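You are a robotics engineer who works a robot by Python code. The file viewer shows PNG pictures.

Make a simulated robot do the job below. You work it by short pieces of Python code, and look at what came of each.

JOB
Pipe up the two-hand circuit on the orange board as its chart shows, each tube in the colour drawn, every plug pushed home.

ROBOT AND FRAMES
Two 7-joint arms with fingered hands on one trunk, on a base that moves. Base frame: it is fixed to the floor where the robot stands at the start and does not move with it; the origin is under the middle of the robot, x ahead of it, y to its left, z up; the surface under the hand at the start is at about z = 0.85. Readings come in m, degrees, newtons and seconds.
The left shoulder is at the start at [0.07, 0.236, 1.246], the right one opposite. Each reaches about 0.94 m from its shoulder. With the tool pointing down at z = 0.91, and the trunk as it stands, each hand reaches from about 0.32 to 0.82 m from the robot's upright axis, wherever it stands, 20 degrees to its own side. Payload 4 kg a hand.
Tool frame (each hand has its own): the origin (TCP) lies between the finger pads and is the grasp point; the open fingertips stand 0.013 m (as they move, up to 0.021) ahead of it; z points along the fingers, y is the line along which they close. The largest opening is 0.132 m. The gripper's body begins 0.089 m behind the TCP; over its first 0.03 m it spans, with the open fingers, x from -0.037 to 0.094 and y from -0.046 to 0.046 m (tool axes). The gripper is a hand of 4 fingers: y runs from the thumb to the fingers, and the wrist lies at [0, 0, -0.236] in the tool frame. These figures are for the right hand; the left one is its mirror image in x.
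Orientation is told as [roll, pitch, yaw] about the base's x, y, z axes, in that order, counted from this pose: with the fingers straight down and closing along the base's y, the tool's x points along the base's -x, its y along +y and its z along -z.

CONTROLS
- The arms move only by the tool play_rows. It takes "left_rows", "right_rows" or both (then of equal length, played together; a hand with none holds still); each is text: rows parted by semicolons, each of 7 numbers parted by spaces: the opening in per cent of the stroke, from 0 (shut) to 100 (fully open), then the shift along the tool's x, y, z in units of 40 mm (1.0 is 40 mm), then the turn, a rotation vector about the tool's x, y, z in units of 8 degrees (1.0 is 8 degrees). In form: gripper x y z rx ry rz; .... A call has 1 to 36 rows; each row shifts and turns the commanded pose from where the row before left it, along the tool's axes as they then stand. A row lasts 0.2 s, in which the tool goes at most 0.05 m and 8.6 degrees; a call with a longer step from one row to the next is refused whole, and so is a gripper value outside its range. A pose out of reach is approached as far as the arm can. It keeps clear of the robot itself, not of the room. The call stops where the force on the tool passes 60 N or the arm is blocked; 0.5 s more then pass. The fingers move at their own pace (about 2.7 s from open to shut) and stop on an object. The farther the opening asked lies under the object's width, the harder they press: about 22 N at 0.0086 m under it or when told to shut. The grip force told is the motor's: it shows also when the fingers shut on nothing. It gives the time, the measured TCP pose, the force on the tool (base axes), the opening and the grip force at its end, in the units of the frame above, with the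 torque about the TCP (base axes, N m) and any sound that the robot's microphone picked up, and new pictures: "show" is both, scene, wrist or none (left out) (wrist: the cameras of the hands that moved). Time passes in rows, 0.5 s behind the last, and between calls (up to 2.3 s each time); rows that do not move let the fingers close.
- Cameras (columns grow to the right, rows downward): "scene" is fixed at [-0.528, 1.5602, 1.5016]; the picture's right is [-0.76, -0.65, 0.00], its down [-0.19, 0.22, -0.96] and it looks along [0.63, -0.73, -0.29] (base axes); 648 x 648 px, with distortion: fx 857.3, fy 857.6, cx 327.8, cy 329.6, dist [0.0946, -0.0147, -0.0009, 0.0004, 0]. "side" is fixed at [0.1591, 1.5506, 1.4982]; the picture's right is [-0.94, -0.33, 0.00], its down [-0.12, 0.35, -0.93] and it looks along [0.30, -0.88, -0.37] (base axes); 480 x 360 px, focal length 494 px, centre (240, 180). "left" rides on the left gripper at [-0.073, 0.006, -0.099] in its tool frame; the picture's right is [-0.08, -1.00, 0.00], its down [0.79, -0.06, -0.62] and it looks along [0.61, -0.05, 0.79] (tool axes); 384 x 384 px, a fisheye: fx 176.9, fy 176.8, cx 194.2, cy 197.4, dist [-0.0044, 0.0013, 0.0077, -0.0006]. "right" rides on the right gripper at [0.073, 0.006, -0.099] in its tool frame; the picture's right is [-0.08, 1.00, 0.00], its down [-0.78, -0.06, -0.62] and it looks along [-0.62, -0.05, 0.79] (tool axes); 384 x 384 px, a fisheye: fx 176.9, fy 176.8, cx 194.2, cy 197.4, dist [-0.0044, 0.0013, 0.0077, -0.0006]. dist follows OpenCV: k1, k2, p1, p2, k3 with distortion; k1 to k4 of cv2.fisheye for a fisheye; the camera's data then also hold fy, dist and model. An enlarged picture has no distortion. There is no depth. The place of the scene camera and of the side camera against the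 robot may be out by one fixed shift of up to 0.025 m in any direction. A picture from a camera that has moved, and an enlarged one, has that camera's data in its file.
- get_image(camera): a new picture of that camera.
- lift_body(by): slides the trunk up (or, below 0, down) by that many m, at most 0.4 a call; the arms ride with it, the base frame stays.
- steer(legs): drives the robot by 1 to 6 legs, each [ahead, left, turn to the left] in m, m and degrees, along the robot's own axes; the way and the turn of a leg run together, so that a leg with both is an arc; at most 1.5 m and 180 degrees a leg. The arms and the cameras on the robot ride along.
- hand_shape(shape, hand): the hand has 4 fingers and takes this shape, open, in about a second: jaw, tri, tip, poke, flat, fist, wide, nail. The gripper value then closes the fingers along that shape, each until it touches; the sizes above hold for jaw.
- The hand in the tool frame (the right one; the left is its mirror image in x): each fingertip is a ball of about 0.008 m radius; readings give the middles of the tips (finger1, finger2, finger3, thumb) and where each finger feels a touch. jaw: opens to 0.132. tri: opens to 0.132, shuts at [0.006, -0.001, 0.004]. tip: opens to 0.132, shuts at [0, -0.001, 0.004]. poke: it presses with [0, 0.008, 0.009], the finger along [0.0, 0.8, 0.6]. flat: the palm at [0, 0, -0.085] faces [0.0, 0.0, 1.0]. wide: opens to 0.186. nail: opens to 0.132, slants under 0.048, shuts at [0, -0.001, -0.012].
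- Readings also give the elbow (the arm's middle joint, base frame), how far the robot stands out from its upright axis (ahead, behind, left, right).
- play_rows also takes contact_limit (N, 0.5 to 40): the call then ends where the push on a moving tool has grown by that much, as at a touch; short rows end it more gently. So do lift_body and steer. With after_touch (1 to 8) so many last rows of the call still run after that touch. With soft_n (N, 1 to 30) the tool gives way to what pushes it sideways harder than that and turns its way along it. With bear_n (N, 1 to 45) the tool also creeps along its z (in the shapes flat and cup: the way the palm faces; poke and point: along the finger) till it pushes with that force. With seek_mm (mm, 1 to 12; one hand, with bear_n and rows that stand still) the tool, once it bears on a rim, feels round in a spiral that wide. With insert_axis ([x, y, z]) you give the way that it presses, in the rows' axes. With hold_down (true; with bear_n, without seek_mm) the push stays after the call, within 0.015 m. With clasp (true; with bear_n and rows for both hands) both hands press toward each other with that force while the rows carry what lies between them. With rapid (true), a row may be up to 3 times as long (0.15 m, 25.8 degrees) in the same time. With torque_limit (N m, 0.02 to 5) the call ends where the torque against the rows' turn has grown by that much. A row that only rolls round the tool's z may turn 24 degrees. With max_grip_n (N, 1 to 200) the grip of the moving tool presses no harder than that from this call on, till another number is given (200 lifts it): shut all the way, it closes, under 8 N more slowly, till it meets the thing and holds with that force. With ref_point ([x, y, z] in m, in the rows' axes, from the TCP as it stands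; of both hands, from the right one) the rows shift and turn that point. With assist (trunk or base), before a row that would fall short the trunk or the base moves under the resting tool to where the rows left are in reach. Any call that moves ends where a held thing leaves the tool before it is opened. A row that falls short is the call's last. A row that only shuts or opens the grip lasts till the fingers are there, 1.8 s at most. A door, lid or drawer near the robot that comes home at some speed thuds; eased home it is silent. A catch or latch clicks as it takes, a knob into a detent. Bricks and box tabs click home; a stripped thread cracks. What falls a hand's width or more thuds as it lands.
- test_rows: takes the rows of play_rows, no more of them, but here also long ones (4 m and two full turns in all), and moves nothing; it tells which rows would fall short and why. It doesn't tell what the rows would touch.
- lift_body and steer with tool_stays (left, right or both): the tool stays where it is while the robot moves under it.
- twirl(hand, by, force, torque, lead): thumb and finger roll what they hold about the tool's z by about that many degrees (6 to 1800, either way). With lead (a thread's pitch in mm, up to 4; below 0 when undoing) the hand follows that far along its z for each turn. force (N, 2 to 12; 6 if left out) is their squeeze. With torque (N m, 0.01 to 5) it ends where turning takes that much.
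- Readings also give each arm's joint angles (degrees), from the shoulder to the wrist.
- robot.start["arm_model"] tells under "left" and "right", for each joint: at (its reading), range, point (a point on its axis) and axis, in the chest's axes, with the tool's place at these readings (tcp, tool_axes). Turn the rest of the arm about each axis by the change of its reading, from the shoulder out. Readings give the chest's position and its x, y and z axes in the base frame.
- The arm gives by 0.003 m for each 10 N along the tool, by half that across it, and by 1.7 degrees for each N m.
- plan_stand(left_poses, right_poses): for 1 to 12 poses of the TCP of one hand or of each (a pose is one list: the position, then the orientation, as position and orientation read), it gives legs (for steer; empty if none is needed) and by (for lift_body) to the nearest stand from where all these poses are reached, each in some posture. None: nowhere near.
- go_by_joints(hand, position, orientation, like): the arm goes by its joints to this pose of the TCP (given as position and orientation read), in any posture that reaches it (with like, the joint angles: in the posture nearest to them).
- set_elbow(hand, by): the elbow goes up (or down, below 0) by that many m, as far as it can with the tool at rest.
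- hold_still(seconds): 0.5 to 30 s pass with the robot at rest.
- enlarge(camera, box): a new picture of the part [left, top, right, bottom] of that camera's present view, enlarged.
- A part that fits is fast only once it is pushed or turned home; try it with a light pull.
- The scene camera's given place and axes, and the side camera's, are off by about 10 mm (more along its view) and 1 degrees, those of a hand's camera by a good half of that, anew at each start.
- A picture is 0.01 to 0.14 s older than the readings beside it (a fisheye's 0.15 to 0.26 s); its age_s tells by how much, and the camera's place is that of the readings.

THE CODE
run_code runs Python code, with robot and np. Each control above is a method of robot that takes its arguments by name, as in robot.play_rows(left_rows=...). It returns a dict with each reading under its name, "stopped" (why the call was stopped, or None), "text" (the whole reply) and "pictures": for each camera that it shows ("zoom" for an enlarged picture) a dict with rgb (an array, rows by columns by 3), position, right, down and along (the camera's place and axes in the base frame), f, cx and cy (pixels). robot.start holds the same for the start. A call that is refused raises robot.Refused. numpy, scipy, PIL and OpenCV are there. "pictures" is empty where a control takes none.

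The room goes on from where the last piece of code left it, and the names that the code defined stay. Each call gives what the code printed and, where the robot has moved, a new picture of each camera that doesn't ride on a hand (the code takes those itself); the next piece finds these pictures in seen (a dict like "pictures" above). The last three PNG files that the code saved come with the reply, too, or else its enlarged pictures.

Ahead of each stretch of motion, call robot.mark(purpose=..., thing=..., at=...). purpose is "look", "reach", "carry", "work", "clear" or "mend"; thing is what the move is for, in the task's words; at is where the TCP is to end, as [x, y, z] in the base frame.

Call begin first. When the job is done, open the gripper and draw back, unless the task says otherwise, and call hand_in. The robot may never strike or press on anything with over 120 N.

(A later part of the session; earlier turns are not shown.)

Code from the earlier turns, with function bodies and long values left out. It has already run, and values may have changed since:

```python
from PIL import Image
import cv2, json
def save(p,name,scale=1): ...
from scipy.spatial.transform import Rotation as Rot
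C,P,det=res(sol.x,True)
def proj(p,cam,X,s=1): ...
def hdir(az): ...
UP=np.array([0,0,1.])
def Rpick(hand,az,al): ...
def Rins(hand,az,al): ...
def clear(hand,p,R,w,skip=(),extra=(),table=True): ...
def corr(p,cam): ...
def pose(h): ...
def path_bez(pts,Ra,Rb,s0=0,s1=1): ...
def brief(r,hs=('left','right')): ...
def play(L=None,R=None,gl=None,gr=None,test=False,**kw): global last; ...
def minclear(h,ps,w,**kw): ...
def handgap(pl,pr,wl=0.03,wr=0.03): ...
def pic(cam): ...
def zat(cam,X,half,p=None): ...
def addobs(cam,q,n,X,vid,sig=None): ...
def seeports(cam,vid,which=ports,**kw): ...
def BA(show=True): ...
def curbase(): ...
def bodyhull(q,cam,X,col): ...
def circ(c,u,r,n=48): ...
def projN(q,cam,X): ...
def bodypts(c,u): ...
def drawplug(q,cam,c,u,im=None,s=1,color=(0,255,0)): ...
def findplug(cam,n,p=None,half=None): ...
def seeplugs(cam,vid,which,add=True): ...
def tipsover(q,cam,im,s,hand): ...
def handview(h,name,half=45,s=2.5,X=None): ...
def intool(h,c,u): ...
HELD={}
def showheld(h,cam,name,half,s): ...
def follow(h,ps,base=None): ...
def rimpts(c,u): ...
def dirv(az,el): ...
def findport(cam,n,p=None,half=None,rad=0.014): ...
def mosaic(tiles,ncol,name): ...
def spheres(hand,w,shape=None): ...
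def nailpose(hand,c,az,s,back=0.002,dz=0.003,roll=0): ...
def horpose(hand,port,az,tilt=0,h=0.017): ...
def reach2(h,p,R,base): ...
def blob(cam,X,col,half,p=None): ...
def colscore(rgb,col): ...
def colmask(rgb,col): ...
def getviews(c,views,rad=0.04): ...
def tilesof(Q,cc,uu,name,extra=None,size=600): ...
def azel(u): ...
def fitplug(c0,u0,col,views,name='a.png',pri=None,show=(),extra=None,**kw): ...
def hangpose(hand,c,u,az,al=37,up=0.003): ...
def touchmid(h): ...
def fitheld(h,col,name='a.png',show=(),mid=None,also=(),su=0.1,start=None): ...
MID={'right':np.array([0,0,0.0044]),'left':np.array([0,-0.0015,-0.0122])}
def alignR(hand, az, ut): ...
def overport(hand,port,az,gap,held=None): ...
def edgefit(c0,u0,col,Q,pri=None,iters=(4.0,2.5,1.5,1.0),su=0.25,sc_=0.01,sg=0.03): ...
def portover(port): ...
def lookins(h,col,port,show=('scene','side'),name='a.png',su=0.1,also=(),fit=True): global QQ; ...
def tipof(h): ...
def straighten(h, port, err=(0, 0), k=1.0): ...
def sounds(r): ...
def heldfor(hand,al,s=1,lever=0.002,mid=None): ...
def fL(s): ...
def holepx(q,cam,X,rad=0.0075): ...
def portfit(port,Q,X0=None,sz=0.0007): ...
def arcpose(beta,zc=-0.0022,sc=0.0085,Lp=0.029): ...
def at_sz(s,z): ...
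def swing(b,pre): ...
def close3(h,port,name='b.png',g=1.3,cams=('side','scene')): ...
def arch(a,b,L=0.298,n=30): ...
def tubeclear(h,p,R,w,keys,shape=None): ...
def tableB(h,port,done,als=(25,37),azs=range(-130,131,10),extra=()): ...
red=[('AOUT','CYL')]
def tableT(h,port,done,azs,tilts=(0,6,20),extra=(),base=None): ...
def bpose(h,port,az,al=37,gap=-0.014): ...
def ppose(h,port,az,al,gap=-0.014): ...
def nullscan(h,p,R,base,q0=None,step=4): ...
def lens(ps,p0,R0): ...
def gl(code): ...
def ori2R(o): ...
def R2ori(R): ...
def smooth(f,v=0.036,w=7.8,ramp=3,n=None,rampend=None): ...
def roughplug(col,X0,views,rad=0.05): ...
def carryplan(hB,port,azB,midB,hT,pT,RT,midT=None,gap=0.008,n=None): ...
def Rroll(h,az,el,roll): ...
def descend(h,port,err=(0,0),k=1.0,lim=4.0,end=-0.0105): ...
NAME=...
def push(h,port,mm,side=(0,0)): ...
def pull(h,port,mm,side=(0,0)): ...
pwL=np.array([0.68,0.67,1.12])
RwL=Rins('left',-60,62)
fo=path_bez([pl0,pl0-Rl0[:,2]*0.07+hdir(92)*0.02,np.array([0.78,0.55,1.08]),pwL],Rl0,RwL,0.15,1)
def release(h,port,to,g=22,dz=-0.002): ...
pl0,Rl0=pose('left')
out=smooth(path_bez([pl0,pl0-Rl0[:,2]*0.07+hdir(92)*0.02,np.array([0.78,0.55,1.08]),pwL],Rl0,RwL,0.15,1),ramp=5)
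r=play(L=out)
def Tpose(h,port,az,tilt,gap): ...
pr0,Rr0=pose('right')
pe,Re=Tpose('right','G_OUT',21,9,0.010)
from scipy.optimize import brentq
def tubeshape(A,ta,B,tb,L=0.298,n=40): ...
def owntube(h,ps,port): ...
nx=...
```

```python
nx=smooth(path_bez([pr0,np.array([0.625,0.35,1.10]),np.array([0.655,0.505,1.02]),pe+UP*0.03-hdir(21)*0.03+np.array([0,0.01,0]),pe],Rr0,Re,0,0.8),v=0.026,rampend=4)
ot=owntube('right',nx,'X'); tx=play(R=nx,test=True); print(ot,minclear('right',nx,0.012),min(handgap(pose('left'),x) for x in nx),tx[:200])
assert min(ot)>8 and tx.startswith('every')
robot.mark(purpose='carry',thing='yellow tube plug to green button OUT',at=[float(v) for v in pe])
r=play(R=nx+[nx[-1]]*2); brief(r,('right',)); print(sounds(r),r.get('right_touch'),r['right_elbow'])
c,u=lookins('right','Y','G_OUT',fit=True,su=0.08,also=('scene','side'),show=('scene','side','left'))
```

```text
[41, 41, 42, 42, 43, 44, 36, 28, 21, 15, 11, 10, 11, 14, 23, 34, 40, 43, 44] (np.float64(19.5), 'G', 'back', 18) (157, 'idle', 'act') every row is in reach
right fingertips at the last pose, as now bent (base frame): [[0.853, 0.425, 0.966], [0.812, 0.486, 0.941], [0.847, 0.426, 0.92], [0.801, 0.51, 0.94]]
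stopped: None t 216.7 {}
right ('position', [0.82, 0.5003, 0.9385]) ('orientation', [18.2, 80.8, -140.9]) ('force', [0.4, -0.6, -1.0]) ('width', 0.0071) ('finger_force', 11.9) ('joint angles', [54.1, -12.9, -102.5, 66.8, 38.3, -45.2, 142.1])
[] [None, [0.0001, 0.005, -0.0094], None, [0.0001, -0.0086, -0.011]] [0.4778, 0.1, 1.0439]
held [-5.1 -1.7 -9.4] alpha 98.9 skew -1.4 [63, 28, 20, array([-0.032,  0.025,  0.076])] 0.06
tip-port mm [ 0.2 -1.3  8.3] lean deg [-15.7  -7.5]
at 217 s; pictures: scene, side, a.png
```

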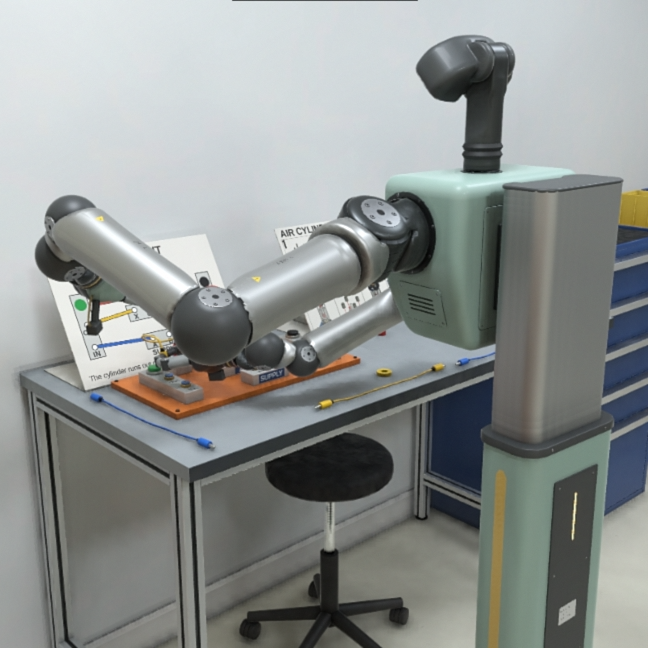

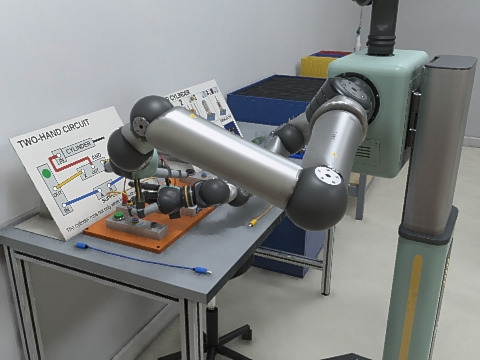

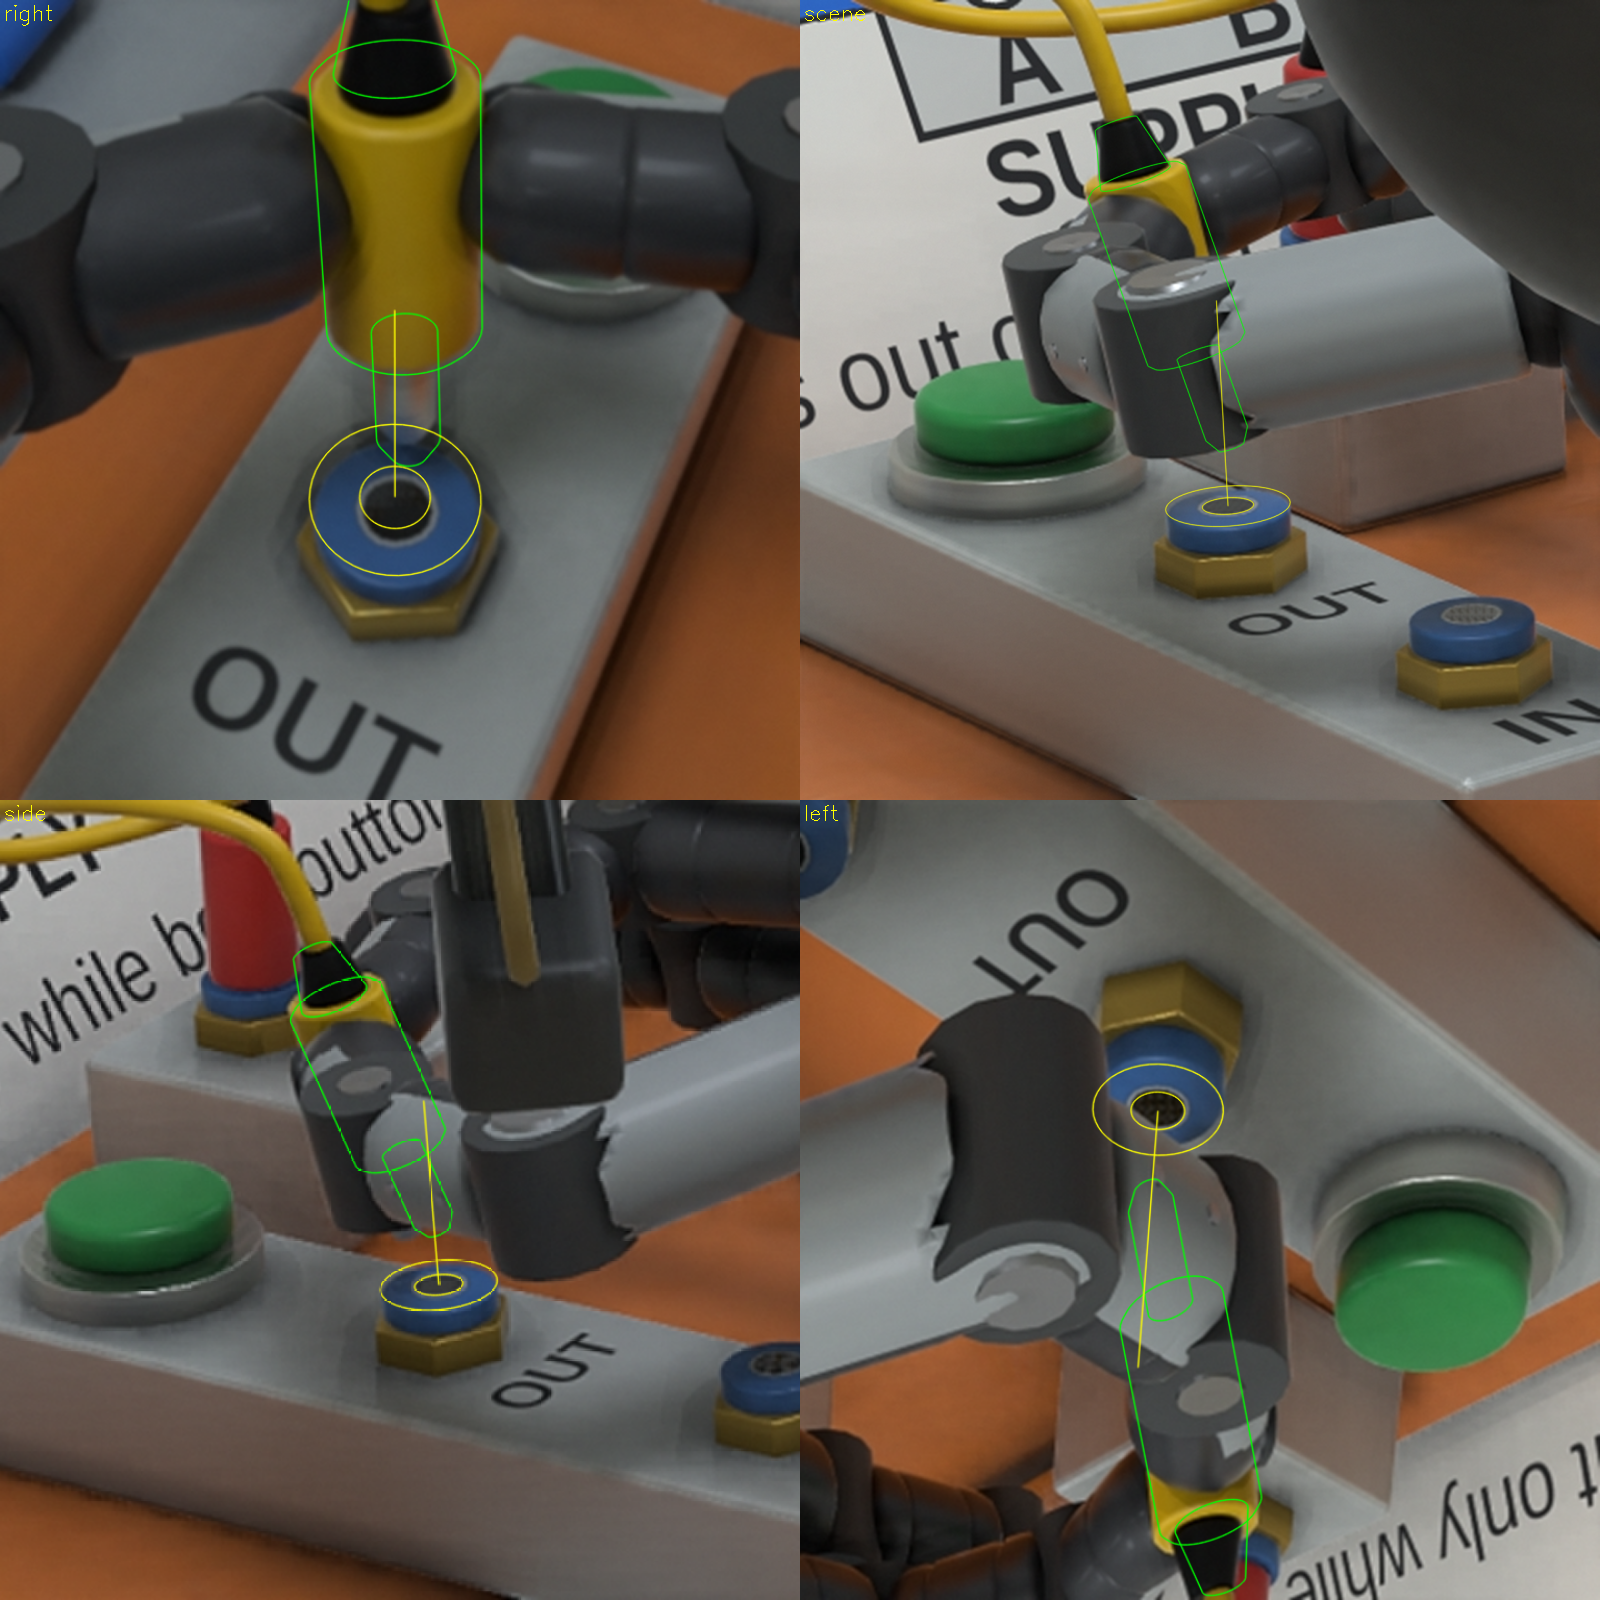

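```python
Xc=np.array([0.83,0.45,0.96])
a=zat('left',Xc,85)['rgb']; b=pic('right')['rgb']
Image.fromarray(np.hstack([cv2.resize(a,(940,940),interpolation=cv2.INTER_CUBIC),cv2.resize(b,(940,940),interpolation=cv2.INTER_CUBIC)])).save('a.png')
save(zat('scene',Xc,60),'b.png',1.6); save(zat('side',Xc,45),'c.png',2.2)
```

```text
at 217 s; pictures: a.png, b.png, c.png
```

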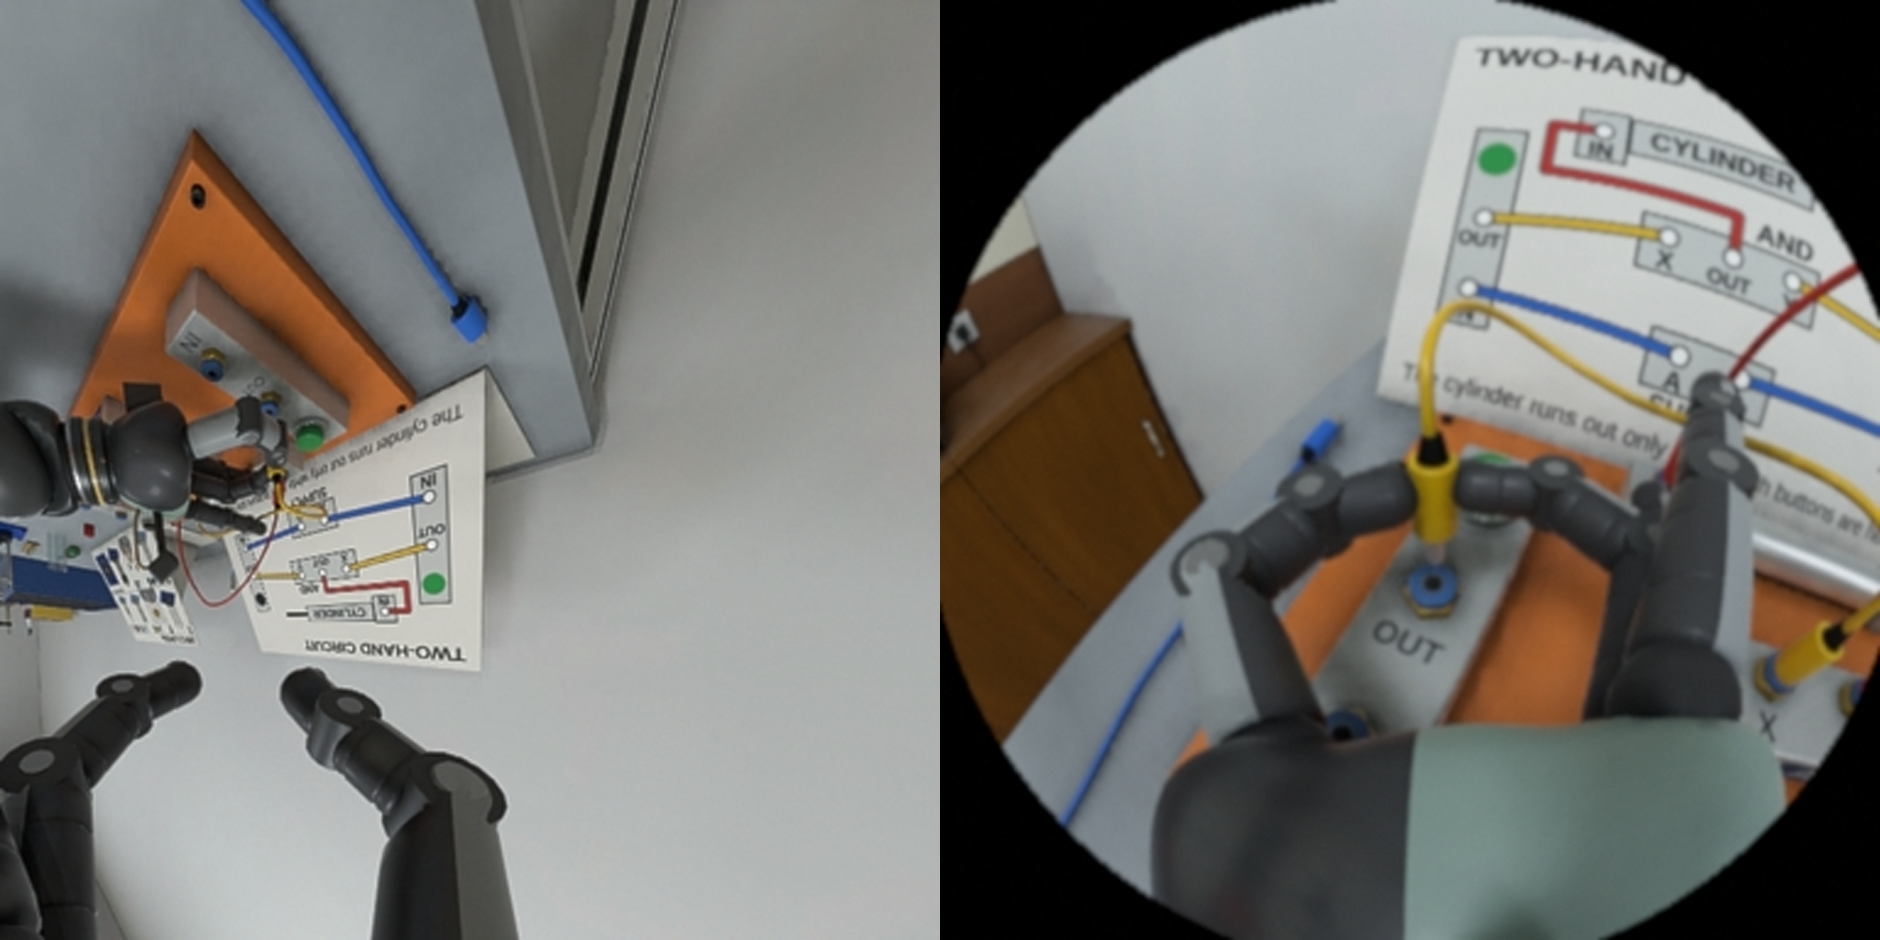

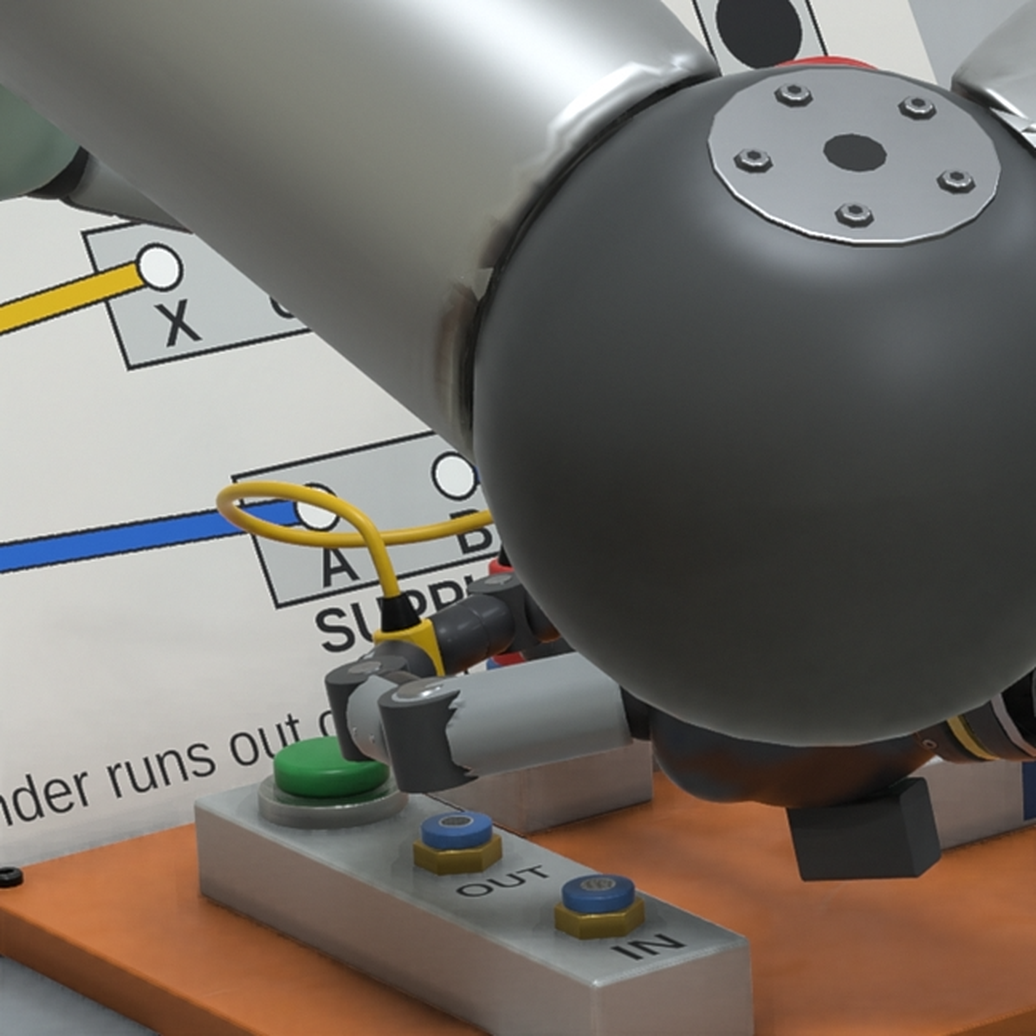

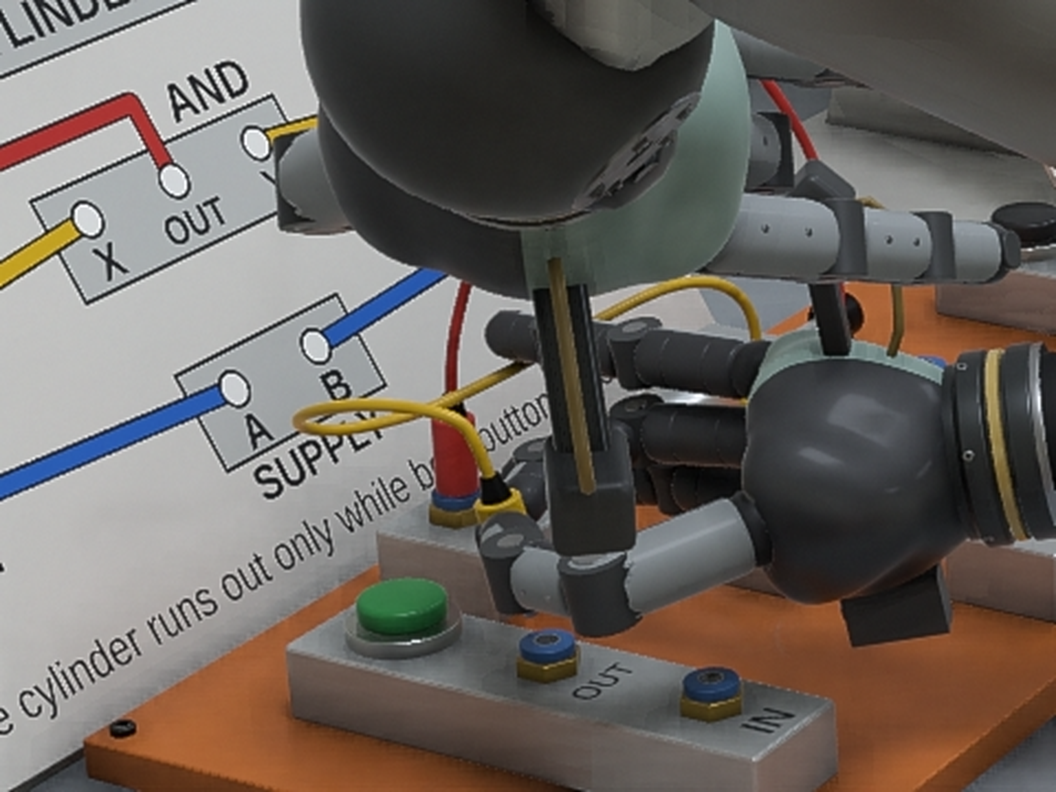

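```python
tip,u=tipof('right'); p,R=pose('right')
q=zat('right',(tip+P['G_OUT'])/2+UP*0.004,24); im=drawplug(q,'right',p+R@HELD['right'][0],u,s=2.4) if False else None
raw=np.clip(cv2.resize(q['rgb'],(900,900),interpolation=cv2.INTER_CUBIC)*1.7,0,255).astype(np.uint8); s_=900/q['rgb'].shape[0]
ov=raw.copy(); portover('G_OUT')(q,'right',ov,s_)
for X_,rr in ((tip,0.002),(tip-u*0.0025,0.003),(tip-u*0.014,0.007)):
    U=(projN(q,'right',circ(X_,u,rr))+0.5)*s_-0.5; cv2.polylines(ov,[(U*16).astype(np.int32)],True,(0,255,0),1,cv2.LINE_AA,4)
Image.fromarray(np.hstack([raw,ov])).save('a.png')
print((proj(q,'right',tip)+.5)*s_,(proj(q,'right',P['G_OUT'])+.5)*s_,np.linalg.norm(proj(q,'right',tip+corr(q,'right')[1][:,0]*0.001)-proj(q,'right',tip))*s_)
S,lab=spheres('right',0.012); print(S[lab=='back'].round(3))
```

```text
[458.4356 429.9033] [428.2463 523.3078] 22.706341664727915
[[-0.045  0.005 -0.11   0.017]
 [-0.045  0.005 -0.128  0.017]]
at 217 s; pictures: a.png
```

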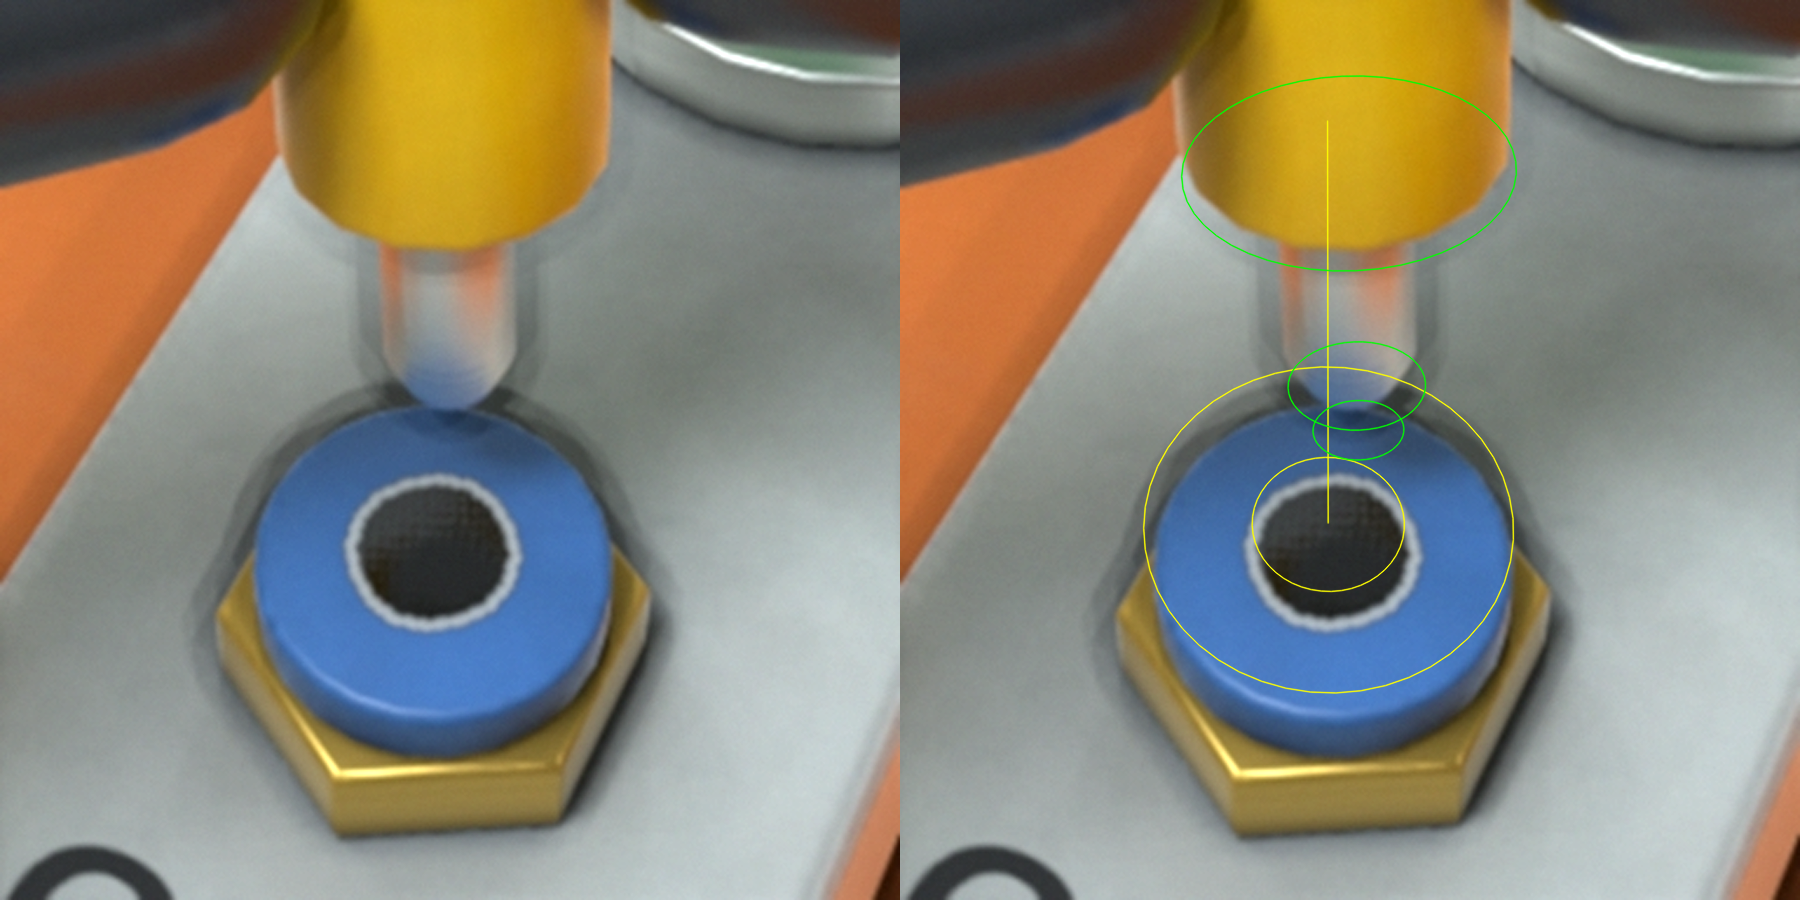

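```python
fw=hdir(21); lf=np.cross(UP,fw)
tip=P['G_OUT']+(4.3*fw-0.7*lf+7.8*UP)/1000; u=-UP*np.cos(np.radians(11.5))-fw*np.sin(np.radians(11.5))-lf*0.015; u/=np.linalg.norm(u)
HELD['right']=intool('right',tip-u*0.027,u); print(HELD['right'])
p,R=pose('right'); a=p+(P['G_OUT']+fw*0.0009+UP*0.0022-tip)
robot.mark(purpose='work',thing='push plug home into green button OUT',at=[float(v) for v in a-UP*0.016])
r=play(R=[(p+(a-p)*s,R) for s in (0.35,0.75,1,1,1)]); brief(r,('right',))
def pinview(h,port,name='a.png',others=('side','scene'),g=1.6):
    tip,u=tipof(h); p,R=pose(h); c=tip-u*0.027
    q=zat(h,(tip+P[port])/2+UP*0.005,26); s_=900/q['rgb'].shape[0]
    ov=np.clip(cv2.resize(q['rgb'],(900,900),interpolation=cv2.INTER_CUBIC)*g,0,255).astype(np.uint8); portover(port)(q,h,ov,s_)
    for X_,rr in ((tip,0.002),(tip-u*0.014,0.007)):
        U=(projN(q,h,circ(X_,u,rr))+0.5)*s_-0.5; cv2.polylines(ov,[(U*16).astype(np.int32)],True,(0,255,0),1,cv2.LINE_AA,4)
    t=[ov]
    for cam,qq in getviews((c+P[port])/2+UP*0.008,list(others)[:1],rad=0.03):
        im=drawplug(qq,cam,c,u,s=2); portover(port)(qq,cam,im,2); H,W=im.shape[:2]; t.append(cv2.resize(im[:,(W-H)//2:(W+H)//2],(900,900),interpolation=cv2.INTER_CUBIC))
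    Image.fromarray(np.hstack(t)).save(name)
    print('model tip px',((proj(q,h,tip)+.5)*s_).round(),'hole px',((proj(q,h,P[port])+.5)*s_).round(),'px/mm %.1f'%(np.linalg.norm(proj(q,h,tip+corr(q,h)[1][:,0]*0.001)-proj(q,h,tip))*s_),'tip-port',((tip-P[port])*1000).round(1))
pinview('right','G_OUT')
```

```text
(array([-0.0045, -0.002 , -0.0077]), array([-0.9982, -0.0344, -0.0481]))
stopped: None t 217.8 {}
right ('position', [0.8156, 0.4995, 0.9324]) ('orientation', [18.2, 80.5, -141.0]) ('force', [0.8, 0.4, 0.5]) ('width', 0.0071) ('finger_force', 12.3) ('joint angles', [53.6, -12.7, -103.0, 67.0, 39.2, -45.2, 141.7])
model tip px [442. 485.] hole px [444. 501.] px/mm 20.5 tip-port [-0.3  0.   1.8]
at 218 s; pictures: scene, side, a.png
```

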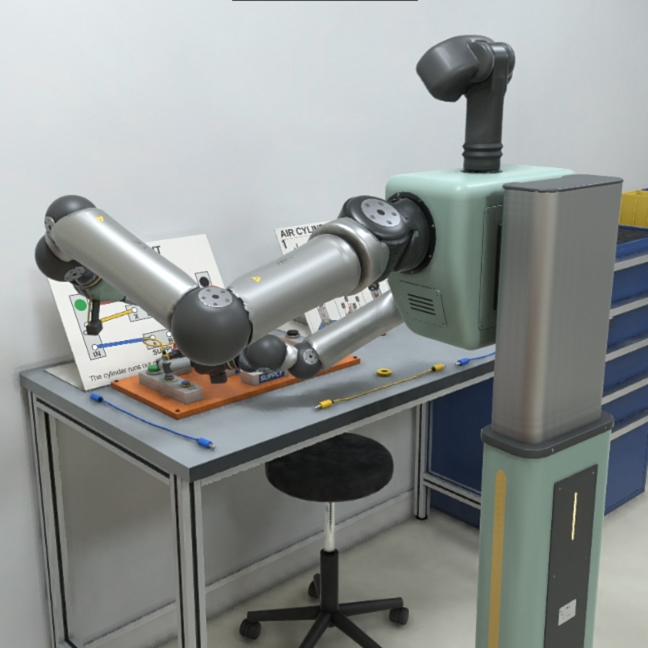

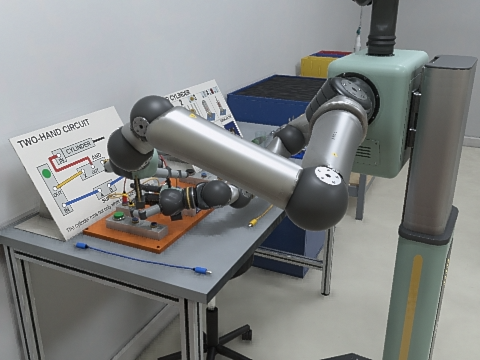

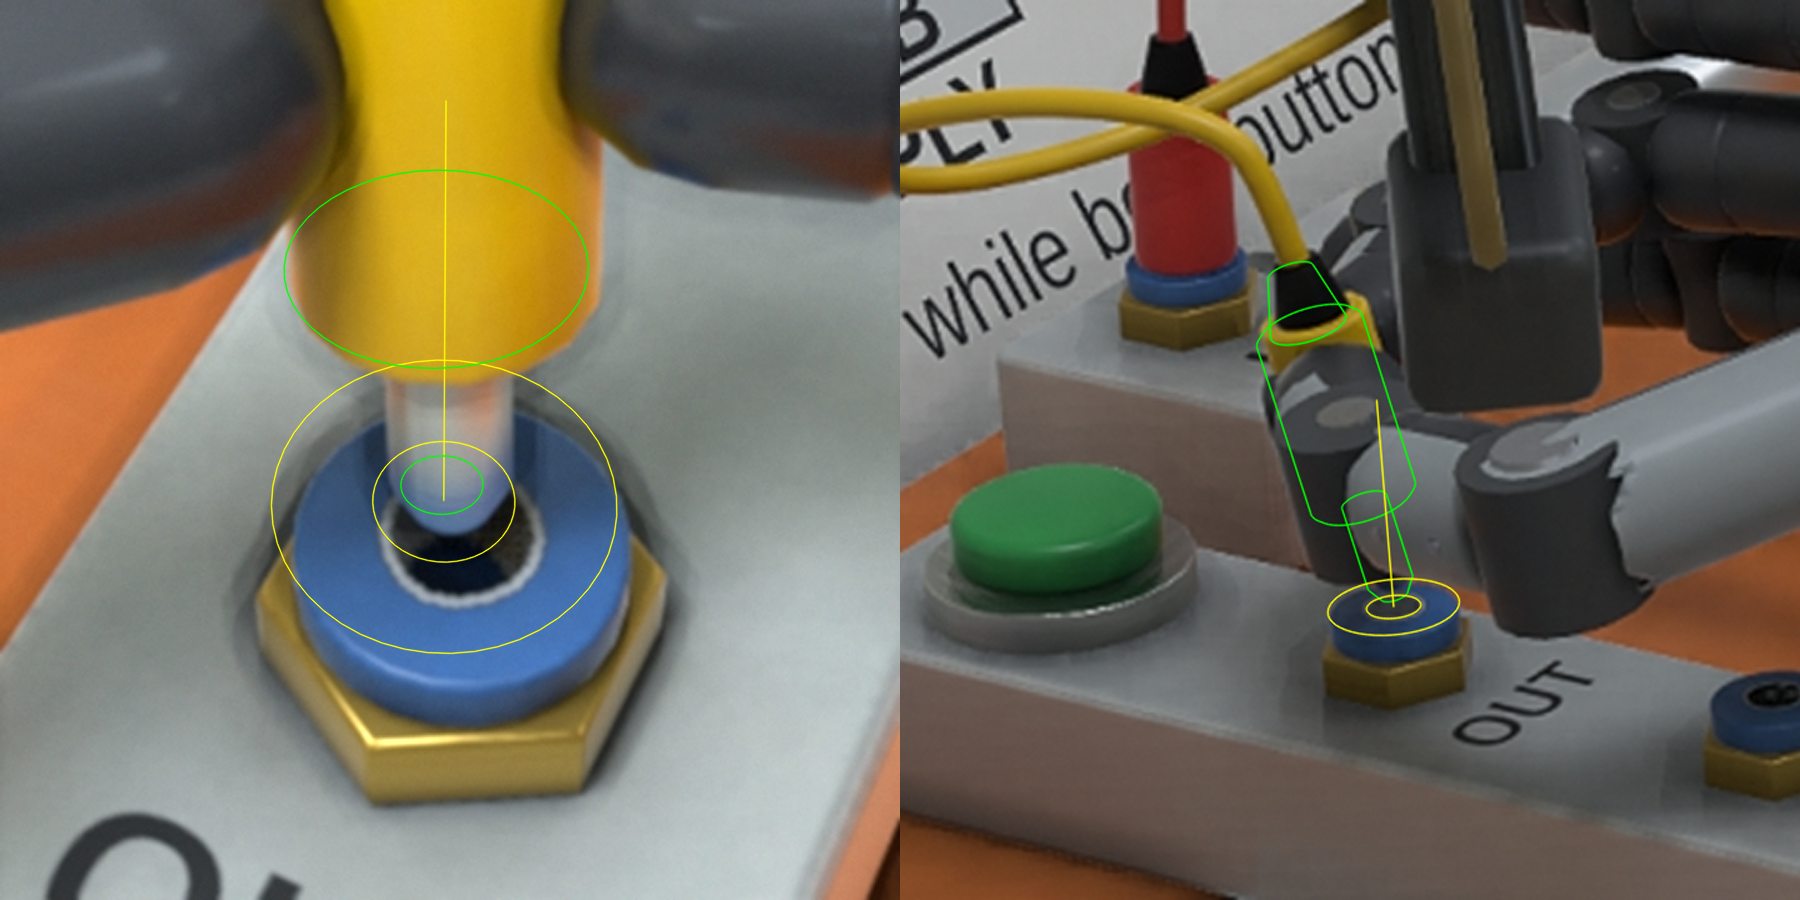

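```python
def enter(h,az,steps,side=0.0,lim=6,dpitch=7):
    p,R=pose(h); fw=hdir(az); lf=np.cross(UP,fw); m0=p+R@MID[h]; ps=[]; bmax=max(s[0] for s in steps)
    for i,(b,d) in enumerate(steps):
        R1=Rot.from_rotvec(lf*np.radians(dpitch*np.clip((b-0.6)/(bmax-0.6),0,1))).as_matrix()@R
        ps.append((m0-fw*b/1000-UP*d/1000+lf*side*min(1,(i+1)/2)-R1@MID[h],R1))
    ps+=[ps[-1]]*3; assert play(**{h[0].upper():ps},test=True).startswith('every')
    r=play(**{h[0].upper():ps},contact_limit=lim); brief(r,(h,)); print(sounds(r),r.get(h+'_mean force'),r.get(h+'_touch'))
    p,R=pose(h); print('pitch %.1f'%np.degrees(np.arcsin(-R[2,2]))); return r
def upright(h,port,lever):
    p,R=pose(h); m=p+R@MID[h]; c=np.r_[P[port][:2],m[2]-lever]; HELD[h]=intool(h,c,-UP)
r=enter('right',21,[(0,1.5),(0,3),(0.2,4.5),(0.6,5.8),(1.5,7.0),(2.8,8.0),(4.2,8.8),(5.5,9.6),(6.5,10.5),(6.8,11.5)],side=-0.0004)
upright('right','G_OUT',0.004); pinview('right','G_OUT')
```

```text
stopped: None t 220.6 {}
right ('position', [0.8097, 0.4975, 0.9224]) ('orientation', [11.0, 73.7, -148.1]) ('force', [1.5, -0.7, 4.7]) ('width', 0.0066) ('finger_force', 12.5) ('joint angles', [52.3, -11.2, -97.2, 71.0, 30.6, -49.5, 140.9])
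[] [1.91, -0.46, 3.93] [None, [-0.0001, 0.0057, -0.0095], None, [0.0003, -0.0079, -0.0107]]
pitch 16.0
model tip px [438. 528.] hole px [440. 461.] px/mm 20.2 tip-port [ 0.   0.  -6.2]
at 221 s; pictures: scene, side, a.png
```

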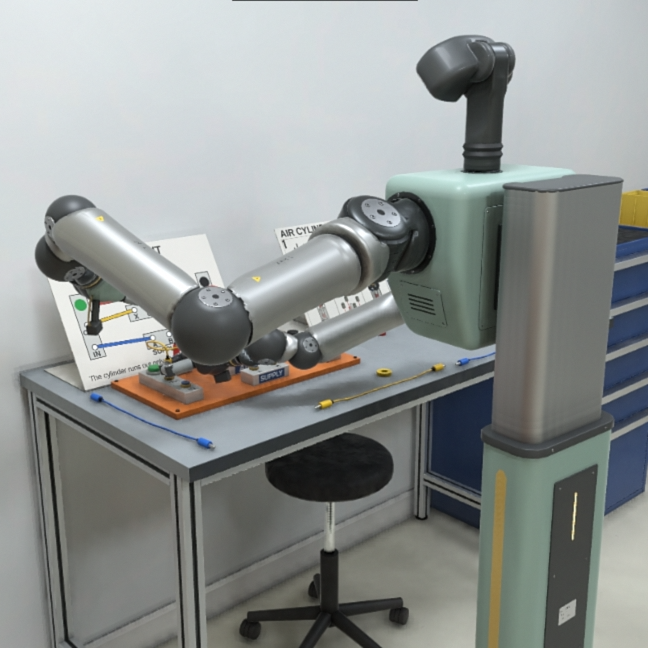

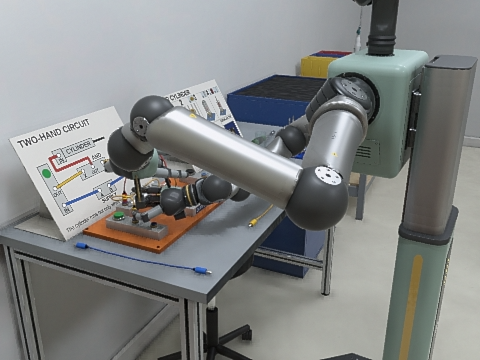

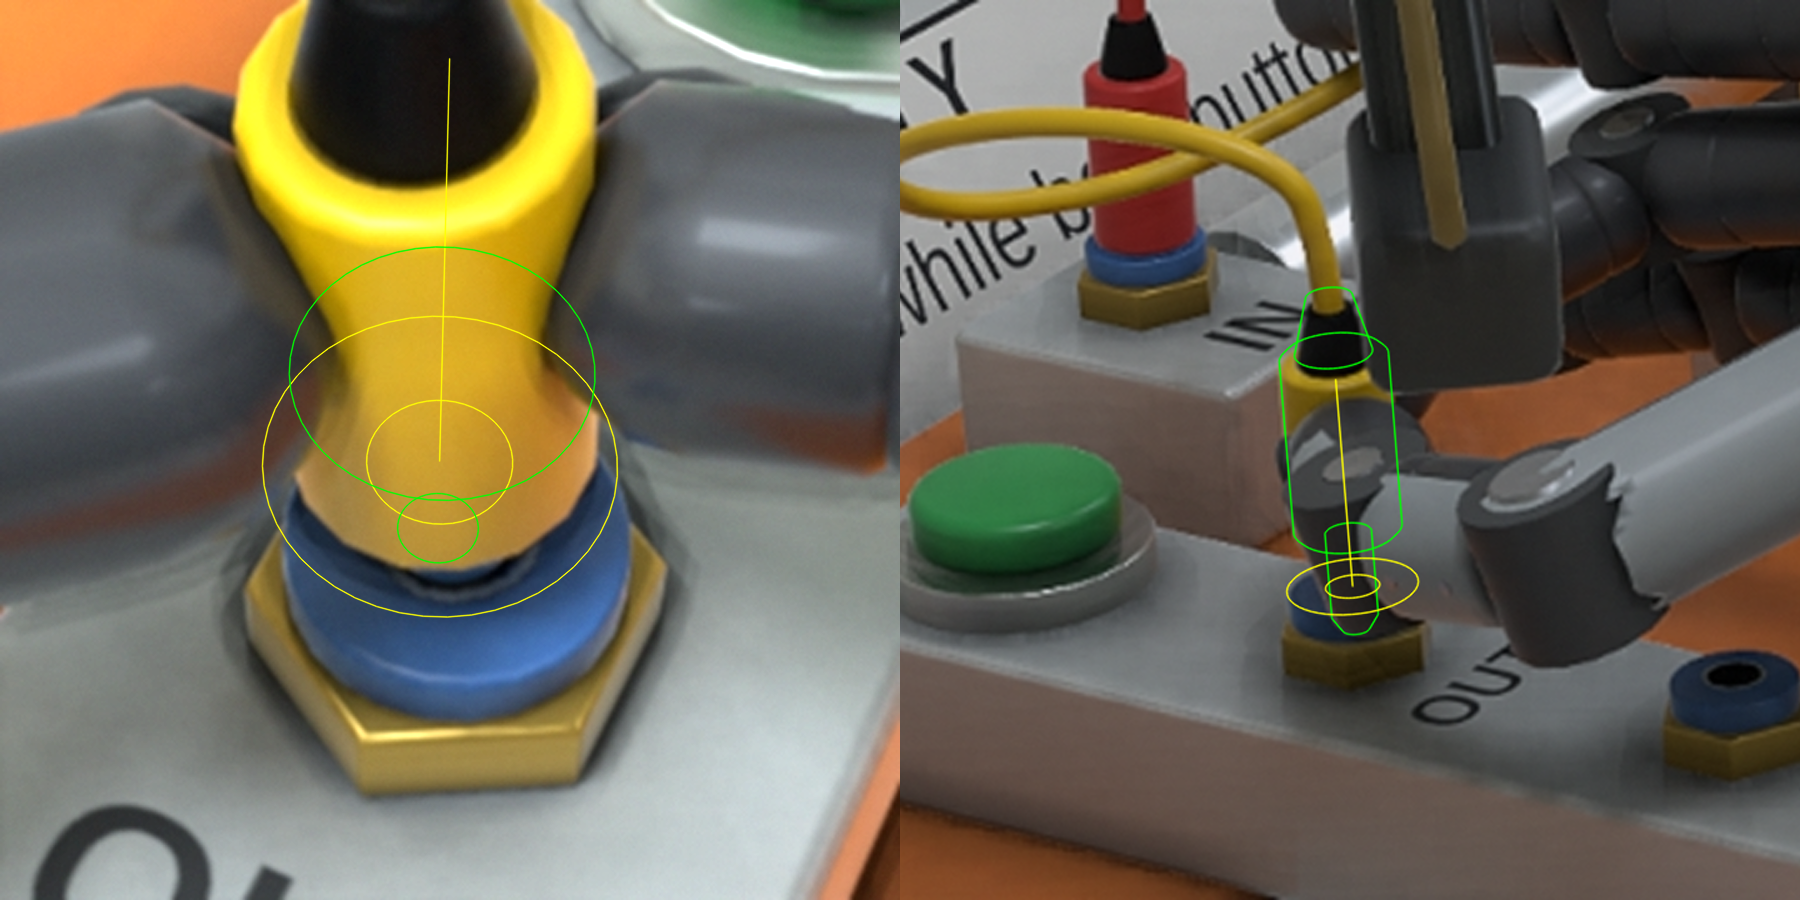

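```python
r=push('right','G_OUT',10.5,side=(0.0004,0)); upright('right','G_OUT',0.006); pinview('right','G_OUT'); print(clear('right',*pose('right'),0.012,skip=('G_OUT',)))
```

```text
stopped: None t 222.5 {'heard': 'snap'}
right ('position', [0.8082, 0.4974, 0.9141]) ('orientation', [10.3, 73.9, -148.7]) ('force', [2.4, -0.2, 10.2]) ('width', 0.0057) ('finger_force', 22.0) ('joint angles', [52.4, -11.4, -98.2, 69.8, 30.5, -48.8, 142.5])
['heard: snap'] [2.14, 0.29, 10.67] [None, [-0.0014, 0.0059, -0.0079], None, [-0.0008, -0.0072, -0.0088]]
model tip px [444. 595.] hole px [446. 411.] px/mm 20.0 tip-port [  0.    0.  -16.5]
[(np.float64(13.6), 'G', 'palm'), (np.float64(15.1), 'G_IN', 'act'), (np.float64(17.7), 'CYLb', 'idle')]
at 223 s; pictures: scene, side, a.png
```

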